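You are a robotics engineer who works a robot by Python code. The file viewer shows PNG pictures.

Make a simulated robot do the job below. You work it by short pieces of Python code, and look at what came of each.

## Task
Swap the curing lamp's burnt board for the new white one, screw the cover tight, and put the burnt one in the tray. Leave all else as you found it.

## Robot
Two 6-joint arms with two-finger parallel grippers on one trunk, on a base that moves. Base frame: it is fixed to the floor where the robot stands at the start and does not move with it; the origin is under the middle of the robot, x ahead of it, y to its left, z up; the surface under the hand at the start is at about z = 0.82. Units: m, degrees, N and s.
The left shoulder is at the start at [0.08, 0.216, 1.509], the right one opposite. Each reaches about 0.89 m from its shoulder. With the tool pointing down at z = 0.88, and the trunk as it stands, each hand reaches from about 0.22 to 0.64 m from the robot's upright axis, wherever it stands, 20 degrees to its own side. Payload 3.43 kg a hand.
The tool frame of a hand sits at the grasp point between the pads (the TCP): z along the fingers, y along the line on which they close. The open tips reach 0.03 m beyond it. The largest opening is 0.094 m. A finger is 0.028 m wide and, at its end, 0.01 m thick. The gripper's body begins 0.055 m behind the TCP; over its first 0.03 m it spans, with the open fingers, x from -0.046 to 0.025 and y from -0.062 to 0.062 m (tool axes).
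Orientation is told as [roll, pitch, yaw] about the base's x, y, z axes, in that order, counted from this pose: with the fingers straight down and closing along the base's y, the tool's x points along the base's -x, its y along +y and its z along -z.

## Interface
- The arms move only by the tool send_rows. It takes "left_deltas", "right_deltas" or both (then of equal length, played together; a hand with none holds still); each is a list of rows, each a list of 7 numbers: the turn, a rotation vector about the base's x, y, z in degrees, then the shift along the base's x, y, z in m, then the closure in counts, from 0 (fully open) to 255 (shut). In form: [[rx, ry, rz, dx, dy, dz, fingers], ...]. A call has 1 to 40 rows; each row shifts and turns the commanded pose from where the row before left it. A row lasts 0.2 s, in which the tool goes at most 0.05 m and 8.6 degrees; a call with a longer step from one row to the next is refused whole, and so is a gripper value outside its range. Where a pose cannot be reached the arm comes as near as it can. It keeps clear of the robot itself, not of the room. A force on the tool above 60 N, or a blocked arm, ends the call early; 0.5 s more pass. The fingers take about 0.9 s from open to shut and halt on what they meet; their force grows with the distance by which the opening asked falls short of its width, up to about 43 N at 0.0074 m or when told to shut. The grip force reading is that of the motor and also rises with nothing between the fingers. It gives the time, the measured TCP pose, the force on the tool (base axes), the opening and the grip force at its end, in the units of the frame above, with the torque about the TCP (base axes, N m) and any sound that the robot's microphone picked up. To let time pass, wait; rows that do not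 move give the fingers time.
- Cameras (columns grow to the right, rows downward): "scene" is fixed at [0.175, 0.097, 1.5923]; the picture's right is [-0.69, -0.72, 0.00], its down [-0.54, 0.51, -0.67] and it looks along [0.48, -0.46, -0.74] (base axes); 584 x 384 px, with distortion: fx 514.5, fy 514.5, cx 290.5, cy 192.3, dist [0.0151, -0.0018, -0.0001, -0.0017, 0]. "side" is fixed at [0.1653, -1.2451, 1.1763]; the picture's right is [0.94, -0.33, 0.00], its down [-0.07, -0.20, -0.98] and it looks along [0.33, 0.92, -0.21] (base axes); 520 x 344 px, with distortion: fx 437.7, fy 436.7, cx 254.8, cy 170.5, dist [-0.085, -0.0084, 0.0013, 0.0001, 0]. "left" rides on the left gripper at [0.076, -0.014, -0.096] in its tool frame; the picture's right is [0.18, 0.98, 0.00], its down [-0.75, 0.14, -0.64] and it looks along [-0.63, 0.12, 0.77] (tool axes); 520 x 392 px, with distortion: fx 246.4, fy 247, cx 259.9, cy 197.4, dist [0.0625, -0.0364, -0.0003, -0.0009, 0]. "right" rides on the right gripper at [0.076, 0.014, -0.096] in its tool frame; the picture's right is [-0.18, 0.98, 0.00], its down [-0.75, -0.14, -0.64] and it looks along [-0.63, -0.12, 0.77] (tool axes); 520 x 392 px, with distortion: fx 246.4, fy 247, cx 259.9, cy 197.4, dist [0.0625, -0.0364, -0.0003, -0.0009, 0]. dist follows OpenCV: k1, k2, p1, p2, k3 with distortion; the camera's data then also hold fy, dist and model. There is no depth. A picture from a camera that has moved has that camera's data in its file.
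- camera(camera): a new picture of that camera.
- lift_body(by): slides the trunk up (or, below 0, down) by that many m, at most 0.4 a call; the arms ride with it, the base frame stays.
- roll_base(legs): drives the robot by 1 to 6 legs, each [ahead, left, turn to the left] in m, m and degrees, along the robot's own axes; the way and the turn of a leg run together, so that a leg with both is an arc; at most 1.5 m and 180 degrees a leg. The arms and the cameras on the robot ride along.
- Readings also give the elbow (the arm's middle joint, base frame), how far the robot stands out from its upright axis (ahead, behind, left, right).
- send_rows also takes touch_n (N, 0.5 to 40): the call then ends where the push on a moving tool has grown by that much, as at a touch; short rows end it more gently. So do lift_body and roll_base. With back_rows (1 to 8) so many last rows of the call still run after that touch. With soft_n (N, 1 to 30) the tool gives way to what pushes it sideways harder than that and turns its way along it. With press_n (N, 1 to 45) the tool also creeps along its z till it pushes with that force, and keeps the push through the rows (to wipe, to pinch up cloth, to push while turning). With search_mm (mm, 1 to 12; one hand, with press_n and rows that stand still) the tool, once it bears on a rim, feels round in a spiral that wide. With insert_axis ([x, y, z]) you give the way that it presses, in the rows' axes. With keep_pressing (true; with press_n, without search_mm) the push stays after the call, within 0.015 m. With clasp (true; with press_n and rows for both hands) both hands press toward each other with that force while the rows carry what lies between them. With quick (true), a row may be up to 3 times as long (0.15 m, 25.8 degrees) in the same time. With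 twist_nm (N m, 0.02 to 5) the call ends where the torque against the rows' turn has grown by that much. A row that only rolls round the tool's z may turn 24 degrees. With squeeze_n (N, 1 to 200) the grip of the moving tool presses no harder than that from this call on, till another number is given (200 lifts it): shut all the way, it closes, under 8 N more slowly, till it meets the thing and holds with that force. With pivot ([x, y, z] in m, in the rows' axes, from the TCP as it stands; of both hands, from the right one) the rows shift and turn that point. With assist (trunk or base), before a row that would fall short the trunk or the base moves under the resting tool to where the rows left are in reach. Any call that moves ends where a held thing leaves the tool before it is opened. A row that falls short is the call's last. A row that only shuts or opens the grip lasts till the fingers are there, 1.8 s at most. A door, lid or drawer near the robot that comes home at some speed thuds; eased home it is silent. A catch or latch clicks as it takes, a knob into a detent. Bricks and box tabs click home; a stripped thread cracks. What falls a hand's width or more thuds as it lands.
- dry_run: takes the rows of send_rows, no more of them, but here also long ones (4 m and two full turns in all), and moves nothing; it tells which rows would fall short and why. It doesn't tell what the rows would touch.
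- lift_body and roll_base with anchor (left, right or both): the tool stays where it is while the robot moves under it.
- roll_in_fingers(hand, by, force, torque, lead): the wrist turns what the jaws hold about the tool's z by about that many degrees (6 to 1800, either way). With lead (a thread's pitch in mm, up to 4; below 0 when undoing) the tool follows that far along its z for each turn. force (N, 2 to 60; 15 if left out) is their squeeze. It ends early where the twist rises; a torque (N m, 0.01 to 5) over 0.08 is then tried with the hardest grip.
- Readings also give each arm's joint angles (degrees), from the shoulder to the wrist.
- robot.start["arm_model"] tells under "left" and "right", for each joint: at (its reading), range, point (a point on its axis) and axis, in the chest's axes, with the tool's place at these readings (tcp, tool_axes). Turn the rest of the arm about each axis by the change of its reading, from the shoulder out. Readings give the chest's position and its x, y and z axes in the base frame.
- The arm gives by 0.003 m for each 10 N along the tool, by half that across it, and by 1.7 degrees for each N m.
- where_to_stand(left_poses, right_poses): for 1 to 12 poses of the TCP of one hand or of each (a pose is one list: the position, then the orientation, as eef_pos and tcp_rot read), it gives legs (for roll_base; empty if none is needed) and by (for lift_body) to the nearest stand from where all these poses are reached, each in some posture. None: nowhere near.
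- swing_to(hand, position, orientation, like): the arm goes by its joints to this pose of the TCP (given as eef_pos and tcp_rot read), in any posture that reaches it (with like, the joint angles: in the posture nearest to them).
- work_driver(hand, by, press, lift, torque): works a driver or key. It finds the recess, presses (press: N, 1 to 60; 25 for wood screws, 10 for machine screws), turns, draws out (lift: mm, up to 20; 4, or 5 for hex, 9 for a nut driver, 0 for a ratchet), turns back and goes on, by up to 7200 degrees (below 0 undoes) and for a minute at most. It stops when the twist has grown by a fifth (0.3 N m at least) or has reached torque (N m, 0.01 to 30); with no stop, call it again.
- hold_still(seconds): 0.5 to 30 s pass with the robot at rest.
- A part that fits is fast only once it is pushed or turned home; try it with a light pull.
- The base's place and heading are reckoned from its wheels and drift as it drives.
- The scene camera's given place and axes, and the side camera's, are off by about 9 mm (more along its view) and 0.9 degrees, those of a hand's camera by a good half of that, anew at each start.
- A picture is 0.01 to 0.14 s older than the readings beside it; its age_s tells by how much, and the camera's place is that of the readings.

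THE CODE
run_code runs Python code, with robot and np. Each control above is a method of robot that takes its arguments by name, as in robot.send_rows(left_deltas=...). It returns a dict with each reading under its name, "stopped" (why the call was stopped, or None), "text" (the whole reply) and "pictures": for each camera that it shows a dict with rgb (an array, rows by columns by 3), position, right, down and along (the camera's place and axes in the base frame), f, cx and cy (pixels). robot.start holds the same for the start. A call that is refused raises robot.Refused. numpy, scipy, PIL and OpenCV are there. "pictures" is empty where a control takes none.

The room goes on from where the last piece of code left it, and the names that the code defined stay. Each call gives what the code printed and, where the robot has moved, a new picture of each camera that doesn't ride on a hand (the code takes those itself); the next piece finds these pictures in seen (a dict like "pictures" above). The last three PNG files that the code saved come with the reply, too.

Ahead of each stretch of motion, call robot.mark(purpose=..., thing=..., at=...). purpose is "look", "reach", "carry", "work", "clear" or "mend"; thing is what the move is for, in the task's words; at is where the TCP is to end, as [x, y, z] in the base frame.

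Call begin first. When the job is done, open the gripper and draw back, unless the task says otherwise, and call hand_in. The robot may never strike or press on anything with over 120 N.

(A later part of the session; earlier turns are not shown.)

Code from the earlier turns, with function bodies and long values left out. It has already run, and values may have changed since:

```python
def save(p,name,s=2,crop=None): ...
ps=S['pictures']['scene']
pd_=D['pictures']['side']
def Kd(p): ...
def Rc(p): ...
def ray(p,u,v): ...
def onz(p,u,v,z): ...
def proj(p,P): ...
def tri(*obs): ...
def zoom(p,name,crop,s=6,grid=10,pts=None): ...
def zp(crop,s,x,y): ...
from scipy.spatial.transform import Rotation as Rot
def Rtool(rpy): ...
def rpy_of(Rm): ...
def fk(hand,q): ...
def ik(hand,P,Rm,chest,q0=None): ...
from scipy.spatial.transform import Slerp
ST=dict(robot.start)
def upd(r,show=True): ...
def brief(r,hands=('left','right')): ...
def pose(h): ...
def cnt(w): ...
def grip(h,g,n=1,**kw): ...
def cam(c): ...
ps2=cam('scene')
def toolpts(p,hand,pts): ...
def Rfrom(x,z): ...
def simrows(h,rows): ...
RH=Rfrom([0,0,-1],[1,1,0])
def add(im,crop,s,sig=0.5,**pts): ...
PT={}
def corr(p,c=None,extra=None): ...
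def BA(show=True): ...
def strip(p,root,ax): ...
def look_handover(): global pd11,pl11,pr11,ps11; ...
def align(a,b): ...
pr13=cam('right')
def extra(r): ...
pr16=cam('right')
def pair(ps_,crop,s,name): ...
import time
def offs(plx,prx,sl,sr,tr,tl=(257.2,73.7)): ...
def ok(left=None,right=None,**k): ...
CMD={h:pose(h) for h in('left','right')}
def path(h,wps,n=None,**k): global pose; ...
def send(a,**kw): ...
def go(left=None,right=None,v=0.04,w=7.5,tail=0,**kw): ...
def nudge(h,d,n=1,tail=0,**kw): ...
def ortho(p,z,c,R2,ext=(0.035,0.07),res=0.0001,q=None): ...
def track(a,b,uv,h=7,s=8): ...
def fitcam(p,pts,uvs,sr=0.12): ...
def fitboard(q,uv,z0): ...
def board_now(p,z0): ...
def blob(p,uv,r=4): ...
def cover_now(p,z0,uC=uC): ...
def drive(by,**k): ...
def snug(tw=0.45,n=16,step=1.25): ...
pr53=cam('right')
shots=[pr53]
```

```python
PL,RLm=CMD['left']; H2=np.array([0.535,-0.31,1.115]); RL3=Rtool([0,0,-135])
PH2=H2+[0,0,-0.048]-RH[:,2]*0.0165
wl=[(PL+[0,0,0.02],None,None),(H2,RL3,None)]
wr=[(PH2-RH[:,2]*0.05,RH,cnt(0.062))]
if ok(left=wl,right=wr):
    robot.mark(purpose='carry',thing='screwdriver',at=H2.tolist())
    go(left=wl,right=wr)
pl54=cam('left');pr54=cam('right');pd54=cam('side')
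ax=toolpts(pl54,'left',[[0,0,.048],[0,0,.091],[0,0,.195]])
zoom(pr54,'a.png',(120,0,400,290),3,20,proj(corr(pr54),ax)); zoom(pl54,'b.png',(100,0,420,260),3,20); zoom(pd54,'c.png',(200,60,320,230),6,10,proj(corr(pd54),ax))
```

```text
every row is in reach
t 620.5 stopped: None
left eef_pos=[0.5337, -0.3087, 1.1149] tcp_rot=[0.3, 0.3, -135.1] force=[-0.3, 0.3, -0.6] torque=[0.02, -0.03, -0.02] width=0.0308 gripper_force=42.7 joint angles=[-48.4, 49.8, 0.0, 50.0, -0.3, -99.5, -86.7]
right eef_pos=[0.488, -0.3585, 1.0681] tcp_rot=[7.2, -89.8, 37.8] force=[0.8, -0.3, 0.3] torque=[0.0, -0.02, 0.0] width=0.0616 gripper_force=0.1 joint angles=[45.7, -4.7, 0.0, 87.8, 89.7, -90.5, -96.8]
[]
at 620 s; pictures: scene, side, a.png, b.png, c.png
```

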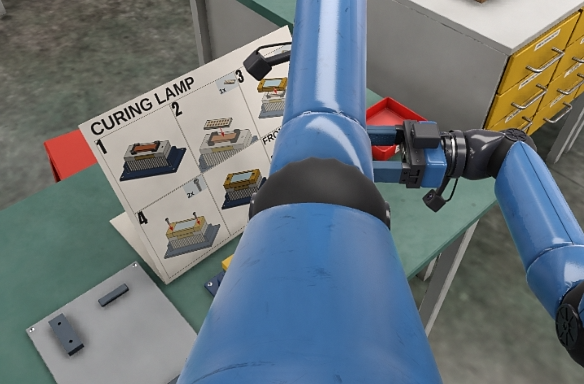

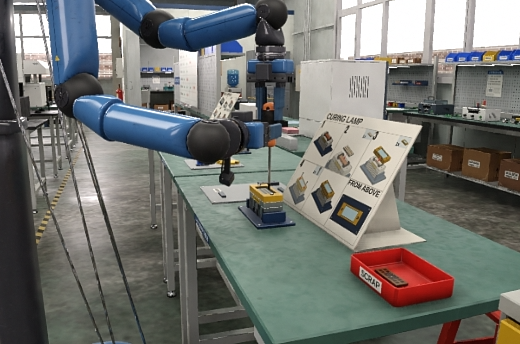

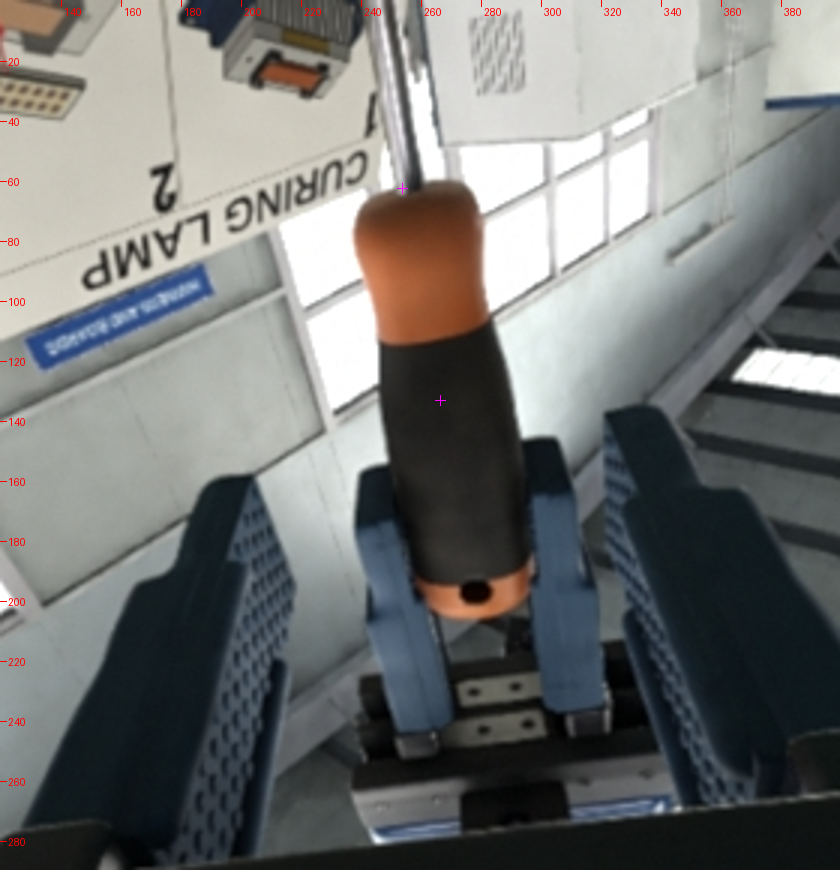

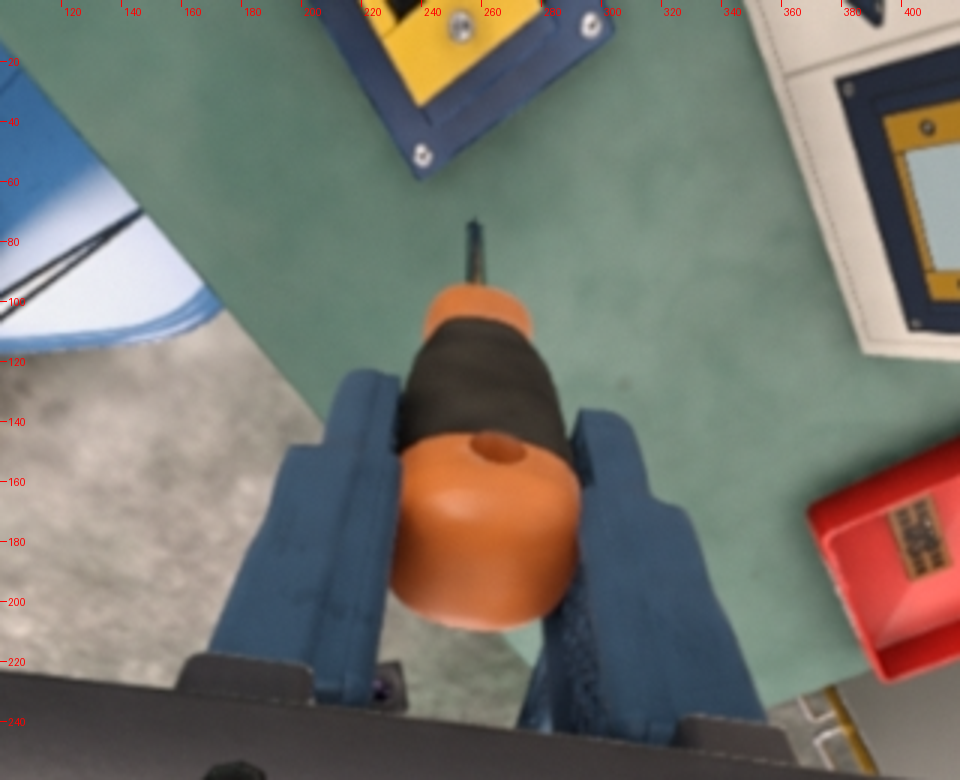

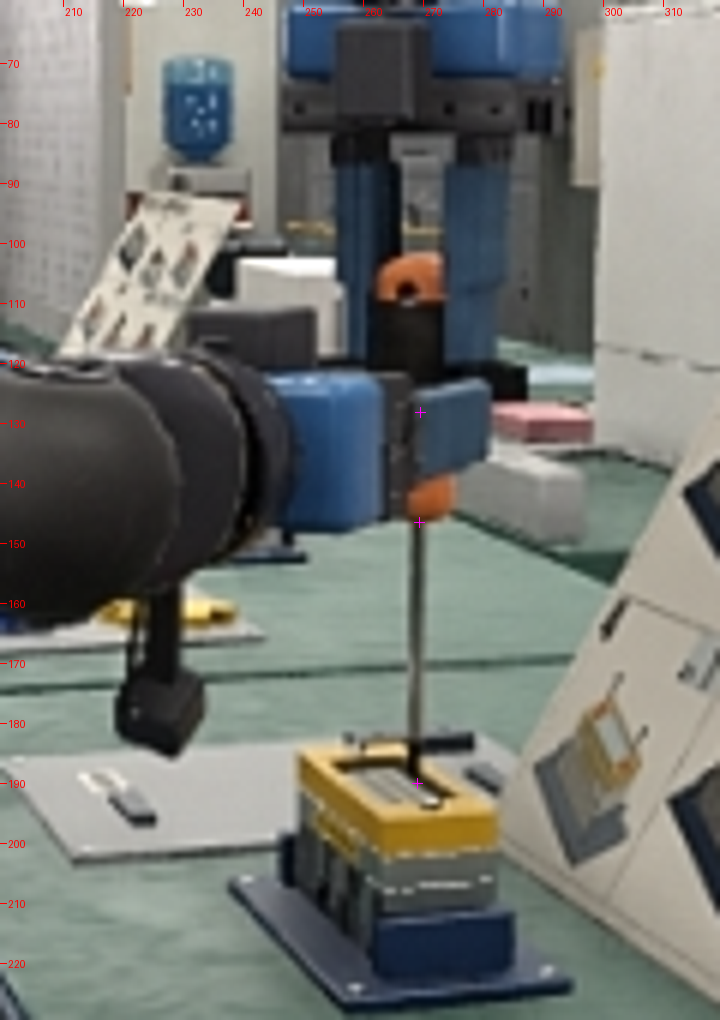

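```python
PL,RLm=pose('left'); PR,RRm=pose('right')
A_=PL+RLm@np.array([0.002,0,0.048])
d=A_-RRm@np.array([0,-0.0015,0.017])-PR; print(d@RRm)
robot.mark(purpose='reach',thing='screwdriver',at=(PR+d).round(4).tolist())
go(right=[(CMD['right'][0]+d,None,None)],v=0.02)
gap=ST['left_eef_pos'][2]-ST['right_eef_pos'][2]; print(gap)
if gap>0.046: grip('right',255,squeeze_n=25)
pr55=cam('right');pl55=cam('left');pd55=cam('side')
pair([pr13,pr55],(180,60,360,280),4,'a.png'); zoom(pl55,'b.png',(150,40,370,260),4,20)
```

```text
[0.00094771 0.00414342 0.05278325]
t 621.8 stopped: None
right eef_pos=[0.5235, -0.3198, 1.0662] tcp_rot=[-3.7, -89.8, 48.8] force=[0.1, 0.6, -0.4] torque=[-0.02, 0.04, 0.03] width=0.0616 gripper_force=0.1 joint angles=[36.3, -4.6, 0.0, 87.4, 90.9, -81.3, -97.3]
[]
0.048699999999999966
t 623.6 stopped: None
left eef_pos=[0.5336, -0.3082, 1.1145] tcp_rot=[0.2, 0.3, -135.2] force=[-2.0, 0.9, -0.7] torque=[0.0, 0.03, -0.03] width=0.0308 gripper_force=43.1 joint angles=[-48.4, 49.8, 0.0, 49.9, -0.3, -99.6, -86.8]
right eef_pos=[0.5233, -0.3194, 1.0663] tcp_rot=[36.8, -89.7, 8.1] force=[2.0, -1.6, 0.3] torque=[0.04, 0.04, 0.03] width=0.0313 gripper_force=22.9 joint angles=[36.3, -4.7, 0.0, 87.5, 90.9, -81.2, -97.1]
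at 624 s; pictures: scene, side, a.png, b.png
```

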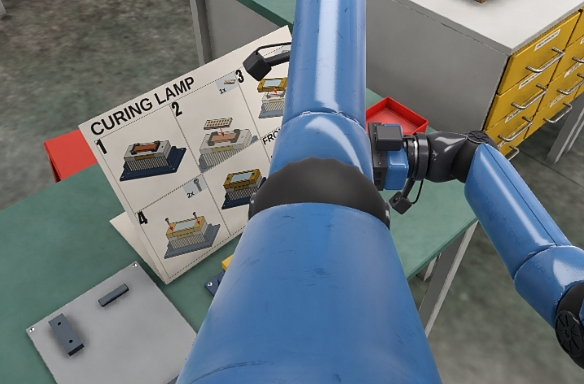

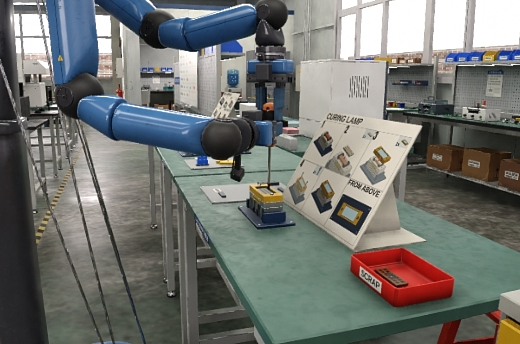

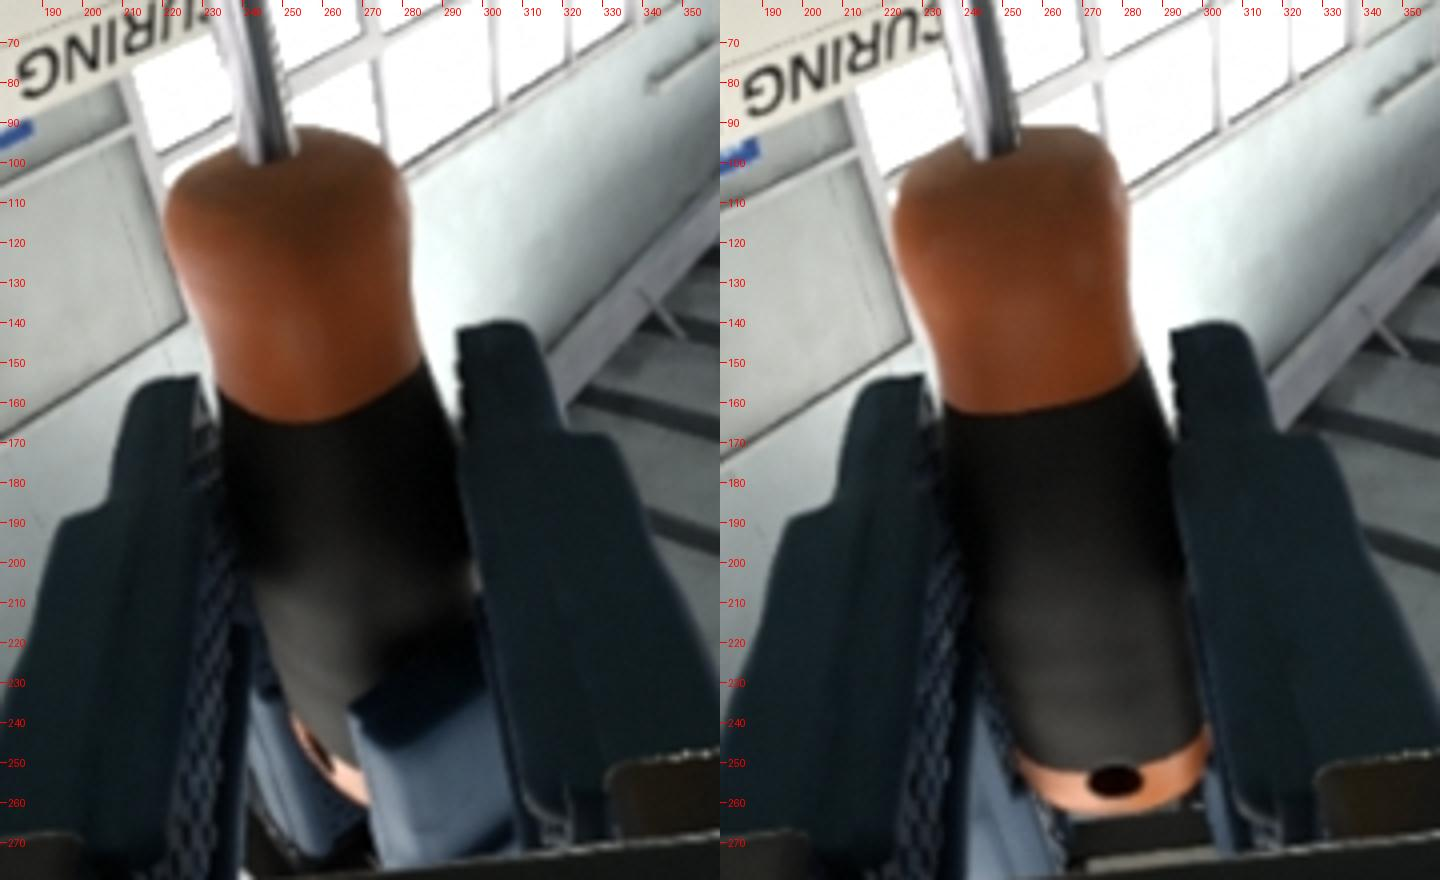

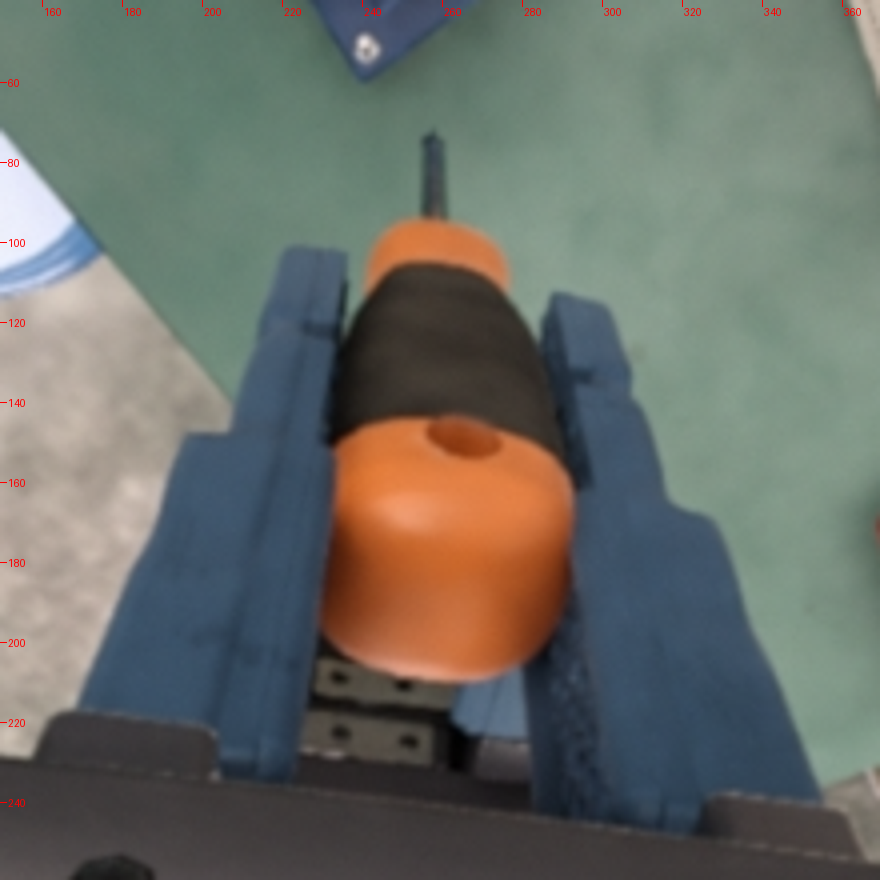

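```python
robot.mark(purpose='clear',thing='screwdriver',at=[0.60,-0.09,1.11])
r=grip('left',cnt(0.062))
ax0=PT['tip0']-PT['root0']; ax0/=np.linalg.norm(ax0)
RF=Rfrom(ax0,np.array([0,0,-1.])+ax0*ax0[2]); PF=PT['root0']-0.043*ax0-RF[:,2]*0.016; print(PF,rpy_of(RF))
PL,RLm=CMD['left']; PR,RRm=CMD['right']; mid=Slerp([0,1],Rot.from_matrix([RF,RRm]))
wl=[(PL+RLm[:,0]*0.045,None,None),((0.60,-0.09,1.11),Rtool([0,0,-110]),0)]
wr=[((0.49,-0.51,1.0),mid(0.45).as_matrix(),None),(PF+[0,0,0.04],RF,None),(PF+[0,0,0.012],RF,None)]
rl=path('left',wl,v=0.03); rr=[[0,0,0,0,0,0,255]]*3+path('right',wr,w=6.5,v=0.02); rl+=[[0,0,0,0,0,0,0]]*(len(rr)-len(rl))
for P,Rm,q,e in simrows('right',rr)[::4]: print(P.round(3),(P+Rm@[.146,0,.015]).round(3),e)
a=dict(left_deltas=rl,right_deltas=rr); t=robot.dry_run(**a)['text']; print(len(rr),t)
if 'every row is in reach' in t and r['right_width']>0.03:
    robot.mark(purpose='carry',thing='screwdriver',at=PF.round(4).tolist())
    send(a)
pr56=cam('right');pd56=cam('side');ps56=cam('scene')
pair([pr55,pr56],(180,60,360,280),4,'a.png'); pair([ps,ps56],(205,212,315,310),6,'b.png'); pair([pd_,pd56],(235,165,315,320),6,'c.png')
```

```text
t 624.4 stopped: None
left eef_pos=[0.5343, -0.3089, 1.1158] tcp_rot=[0.2, 0.2, -135.2] force=[0.4, -0.4, 0.3] torque=[0.0, 0.01, -0.04] width=0.0621 gripper_force=0.0 joint angles=[-48.4, 50.2, 0.0, 49.3, -0.3, -99.3, -86.8]
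right eef_pos=[0.5217, -0.3191, 1.0666] tcp_rot=[17.7, -89.7, 27.3] force=[1.4, -0.5, -0.9] torque=[0.02, 0.0, 0.01] width=0.0312 gripper_force=23.7 joint angles=[36.2, -4.8, 0.0, 87.5, 90.9, -81.2, -97.2]
[ 0.43402749 -0.62470597  0.85357798] [   0.           -4.58442142 -102.91535314]
[ 0.522 -0.319  1.067] [ 0.532 -0.309  0.921] 0.0
[ 0.518 -0.339  1.06 ] [ 0.517 -0.322  0.914] 0.0
[ 0.509 -0.396  1.04 ] [ 0.478 -0.352  0.904] 0.0
[ 0.499 -0.454  1.021] [ 0.453 -0.378  0.904] 0.0
[ 0.489 -0.511  1.   ] [ 0.444 -0.404  0.91 ] 0.0
[ 0.469 -0.554  0.962] [ 0.443 -0.424  0.9  ] 0.0
[ 0.448 -0.597  0.923] [ 0.454 -0.455  0.885] 0.0
[ 0.433 -0.627  0.875] [ 0.466 -0.486  0.849] 0.0
30 every row is in reach
t 630.9 stopped: None
left eef_pos=[0.5999, -0.0891, 1.1092] tcp_rot=[0.0, 0.2, -110.1] force=[0.1, 0.8, 0.3] torque=[0.01, 0.03, 0.03] width=0.0917 gripper_force=0.0 joint angles=[-27.1, 33.4, 0.0, 79.2, -0.2, -112.7, -83.1]
right eef_pos=[0.4356, -0.626, 0.866] tcp_rot=[-0.2, -4.5, -102.7] force=[0.2, -0.9, 0.3] torque=[-0.02, -0.01, 0.0] width=0.0312 gripper_force=23.2 joint angles=[46.4, 20.5, 0.0, 55.7, -4.1, -73.8, 57.5]
[]
at 631 s; pictures: scene, side, a.png, b.png, c.png
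```

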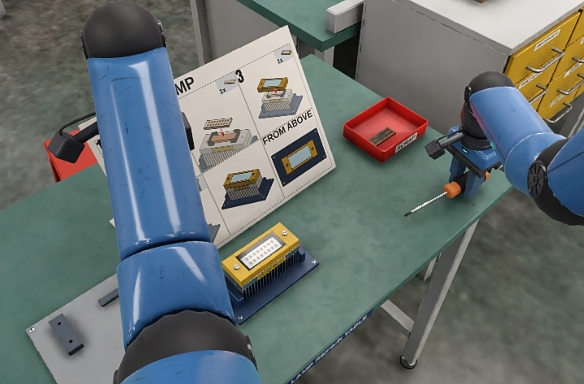

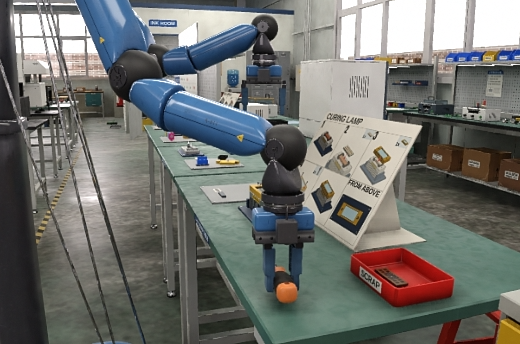

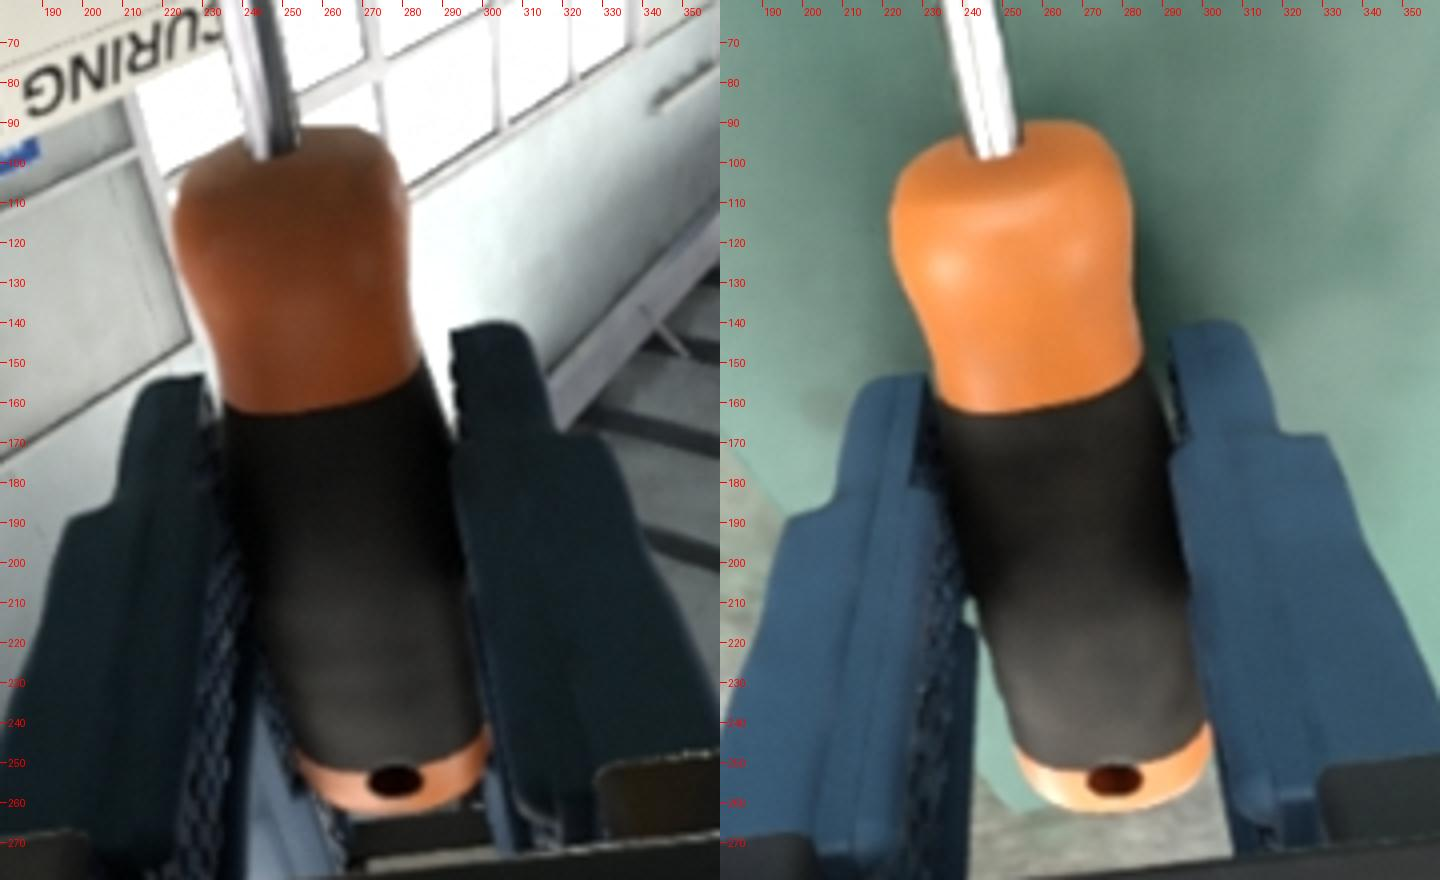

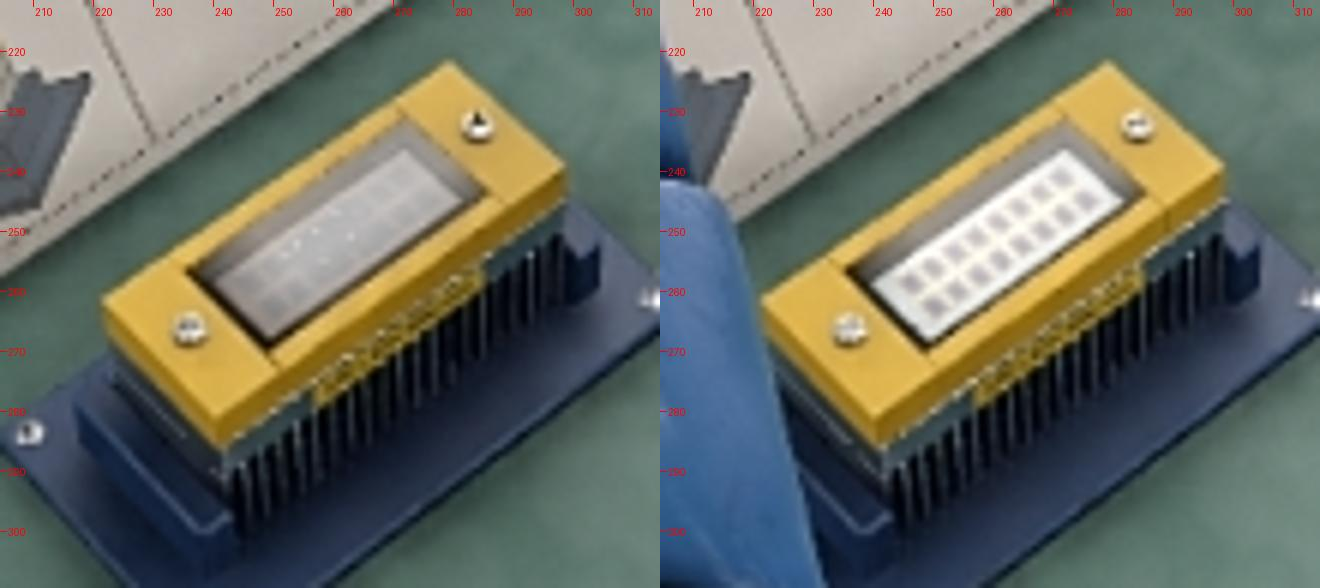

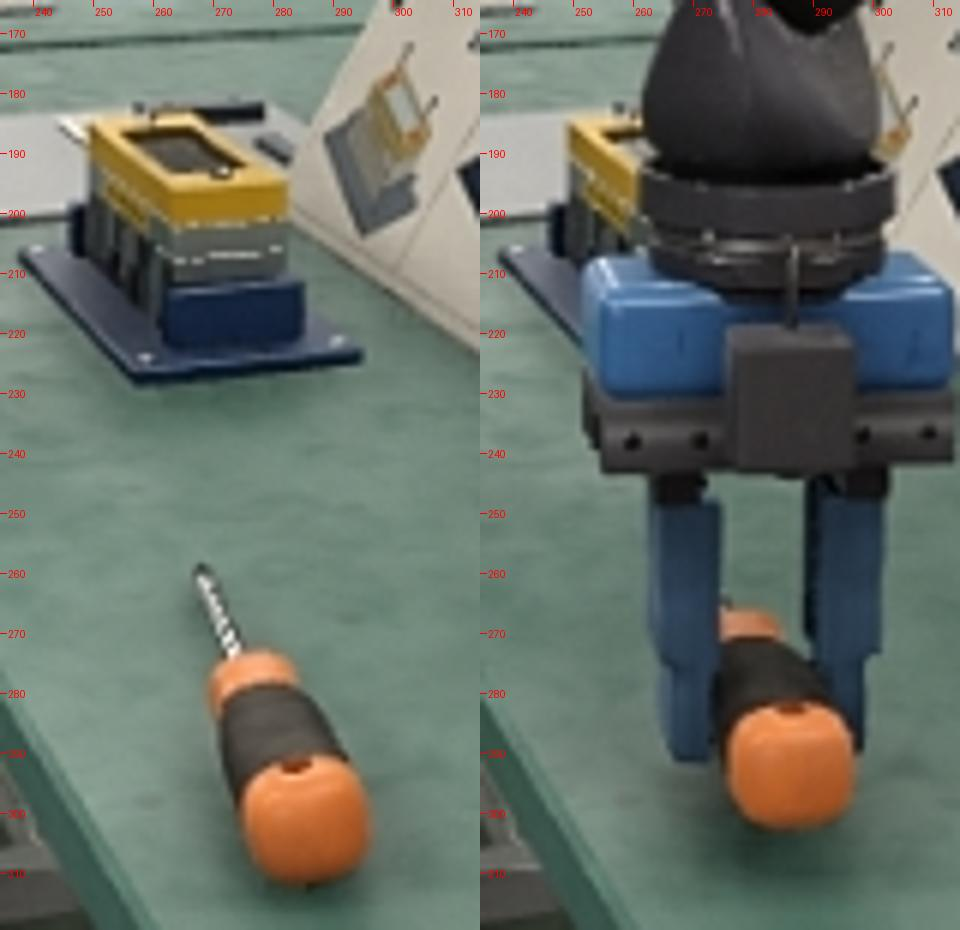

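```python
rows=[[0,0,0,0,0,-d,255] for d in [.004,.003,.002,.0015,.0015,.001,.001,.001,.001]]+[[0,0,0,0,0,0,255]]*2
r=send({'right_deltas':rows},touch_n=3)
robot.mark(purpose='clear',thing='screwdriver',at=[0.44,-0.58,1.0])
send({'right_deltas':[[0,0,0,0,0,0,cnt(0.05)]]})
pr57=cam('right');pd57=cam('side')
pair([pr56,pr57],(160,40,380,280),3,'a.png'); pair([pd_,pd57],(235,165,315,320),6,'c.png')
```

```text
t 633.3 stopped: stopped in row 10 (right hand): the force on the tool changed by as much as was asked; the commanded pose now lies on the row's line, as far along as the tool got
right eef_pos=[0.4339, -0.6258, 0.8524] tcp_rot=[-0.2, -4.4, -102.6] force=[-0.9, 0.0, 0.0] torque=[0.0, 0.02, 0.02] width=0.0312 gripper_force=24.1 joint angles=[46.5, 21.8, 0.0, 51.1, -4.1, -70.6, 57.5]
["stopped in row 10 (right hand): the force on the tool changed by as much as was asked; the commanded pose now lies on the row's line, as far along as the tool got"]
t 634.1 stopped: None
right eef_pos=[0.4344, -0.6259, 0.8527] tcp_rot=[-0.2, -4.4, -102.6] force=[0.1, -1.0, -0.5] torque=[0.01, -0.03, 0.0] width=0.0501 gripper_force=0.1 joint angles=[46.5, 21.8, 0.0, 51.1, -4.1, -70.6, 57.5]
[]
at 634 s; pictures: scene, side, a.png, c.png
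```

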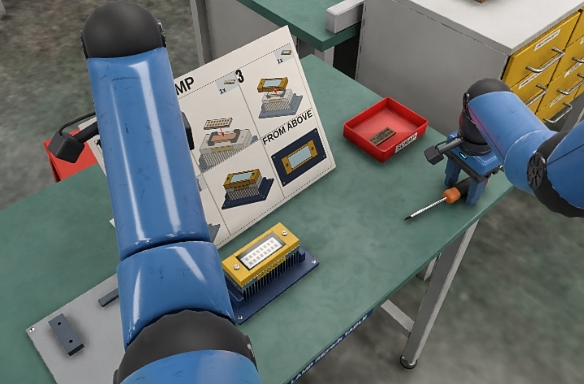

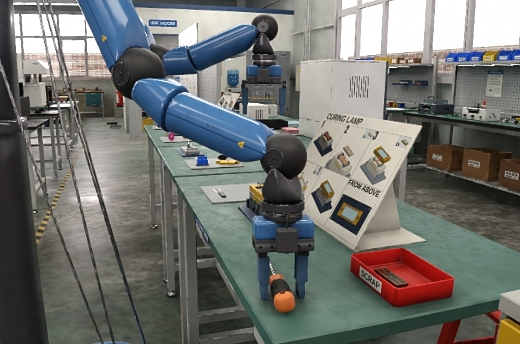

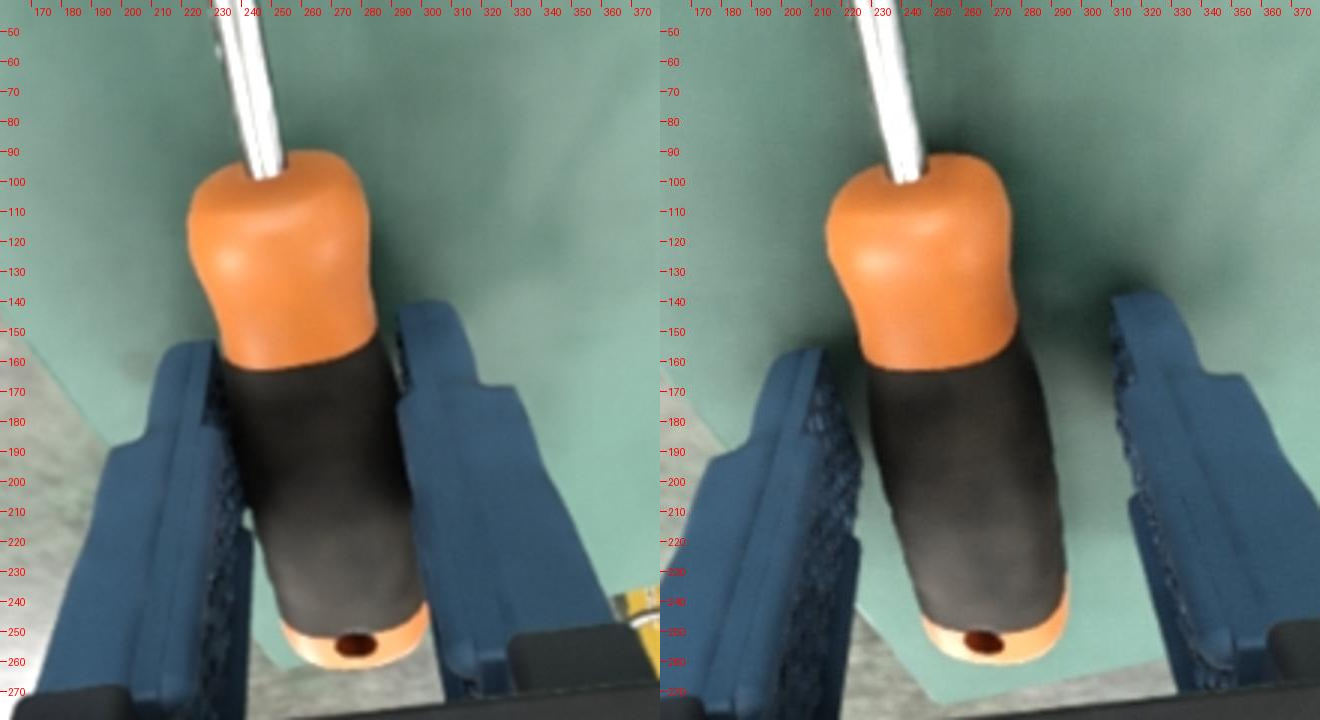

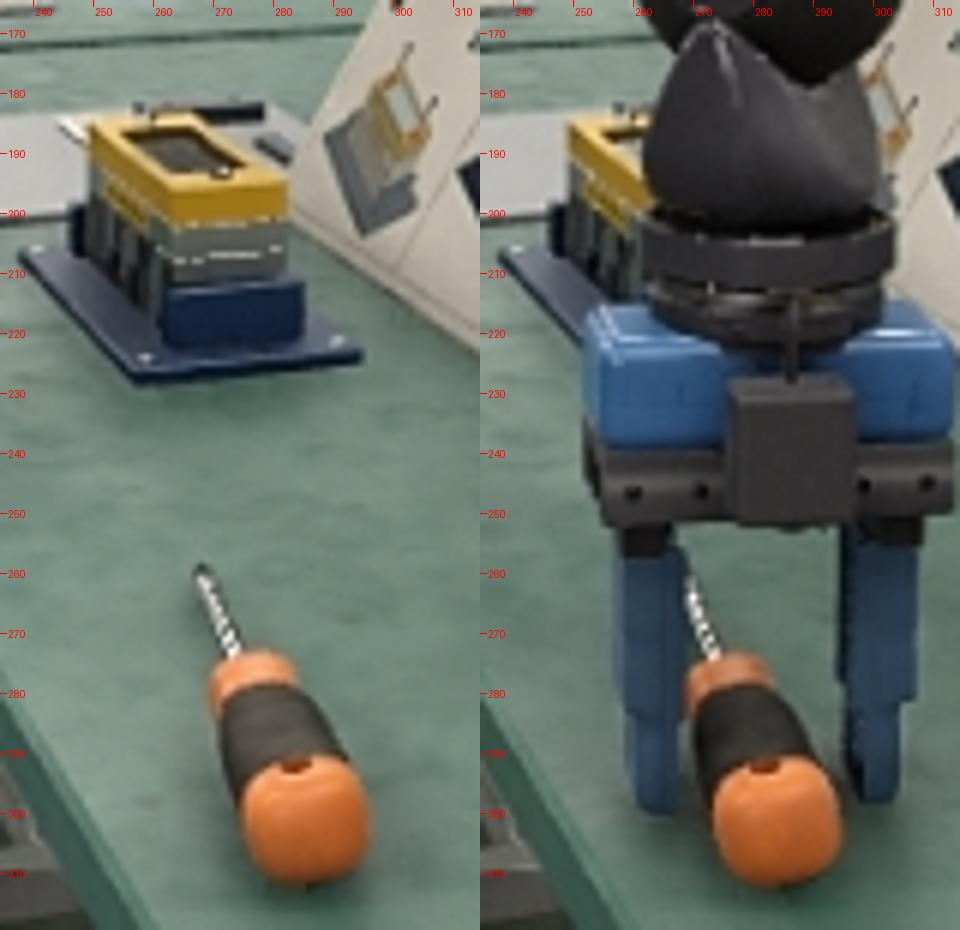

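```python
time.sleep(1.0)
pr58=cam('right'); u,m=track(pr57,pr58,(267,253),7,8); print(u,m)
if np.linalg.norm(u-(267,253))<1:
    P_=CMD['right'][0]
    go(right=[(P_+[0,0,0.05],None,cnt(0.065)),((0.44,-0.58,1.0),None,0)],v=0.03)
prE=cam('right');psE=cam('scene');pdE=cam('side');plE=cam('left')
pair([ps2,psE],(320,80,520,240),3.5,'a.png'); pair([pd_,pdE],(225,165,465,325),3,'b.png'); zoom(plE,'c.png',(120,0,400,220),4,20)
```

```text
[267. 253.] 0.9991478323936462
t 636.0 stopped: None
right eef_pos=[0.4405, -0.5806, 1.0004] tcp_rot=[0.0, -4.9, -102.7] force=[0.2, -1.3, 0.6] torque=[0.04, 0.03, -0.03] width=0.0939 gripper_force=0.1 joint angles=[41.9, 12.7, 0.0, 91.5, -4.2, -101.7, 59.9]
[]
at 636 s; pictures: scene, side, a.png, b.png, c.png
```

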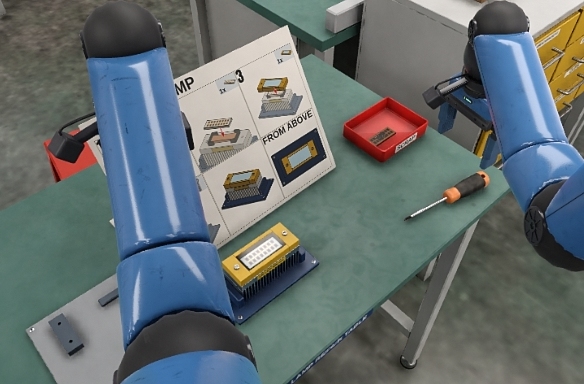

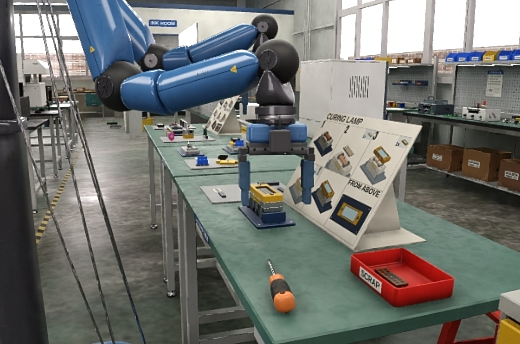

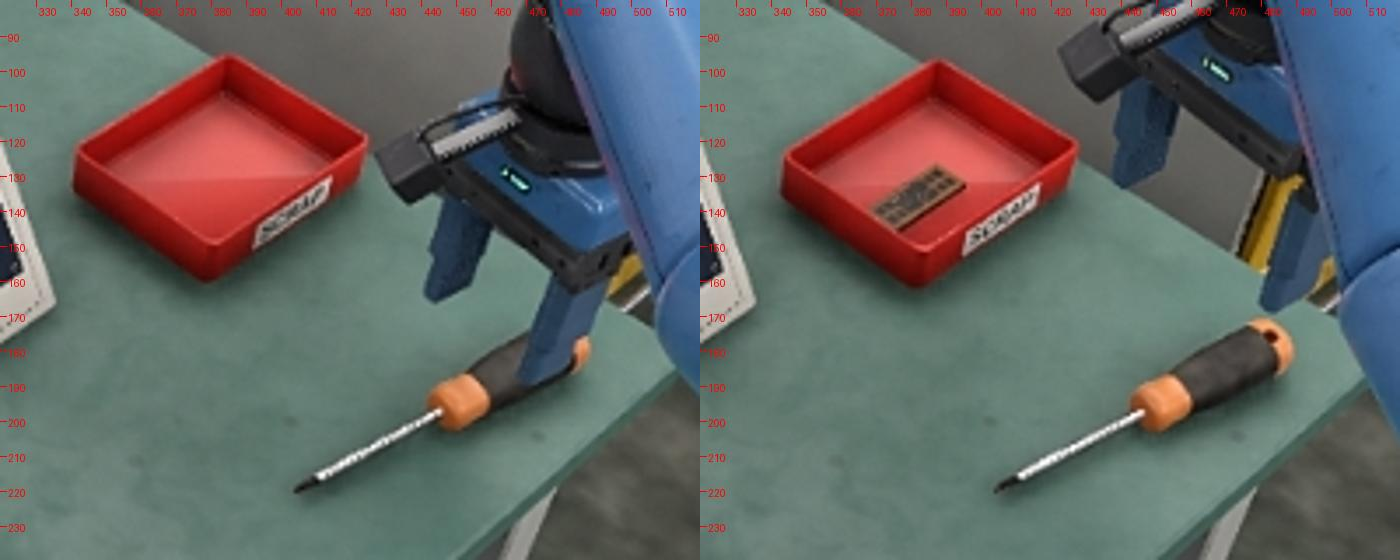

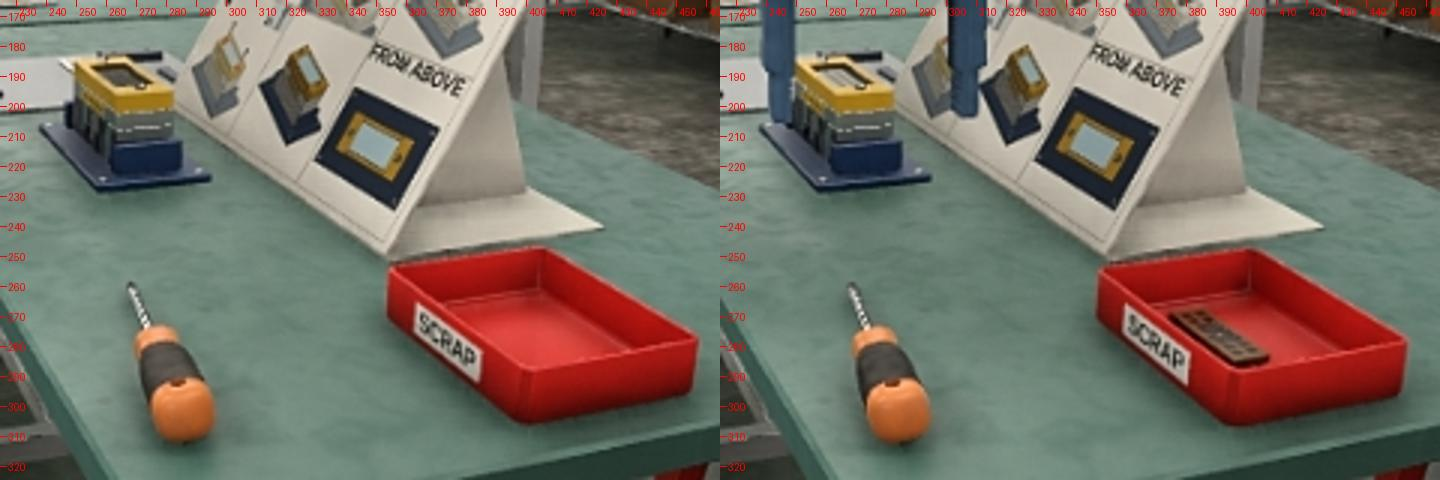

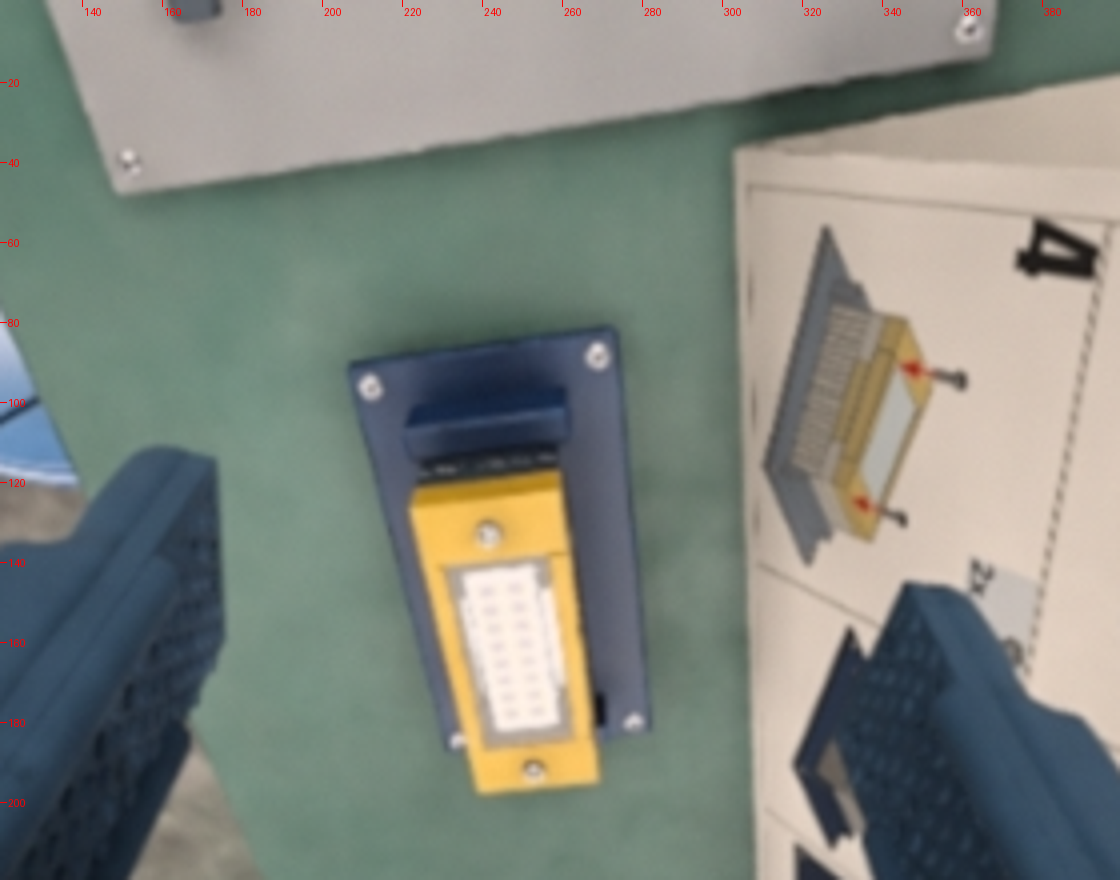

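Request:
hand_in()

```text
Handed in.
```

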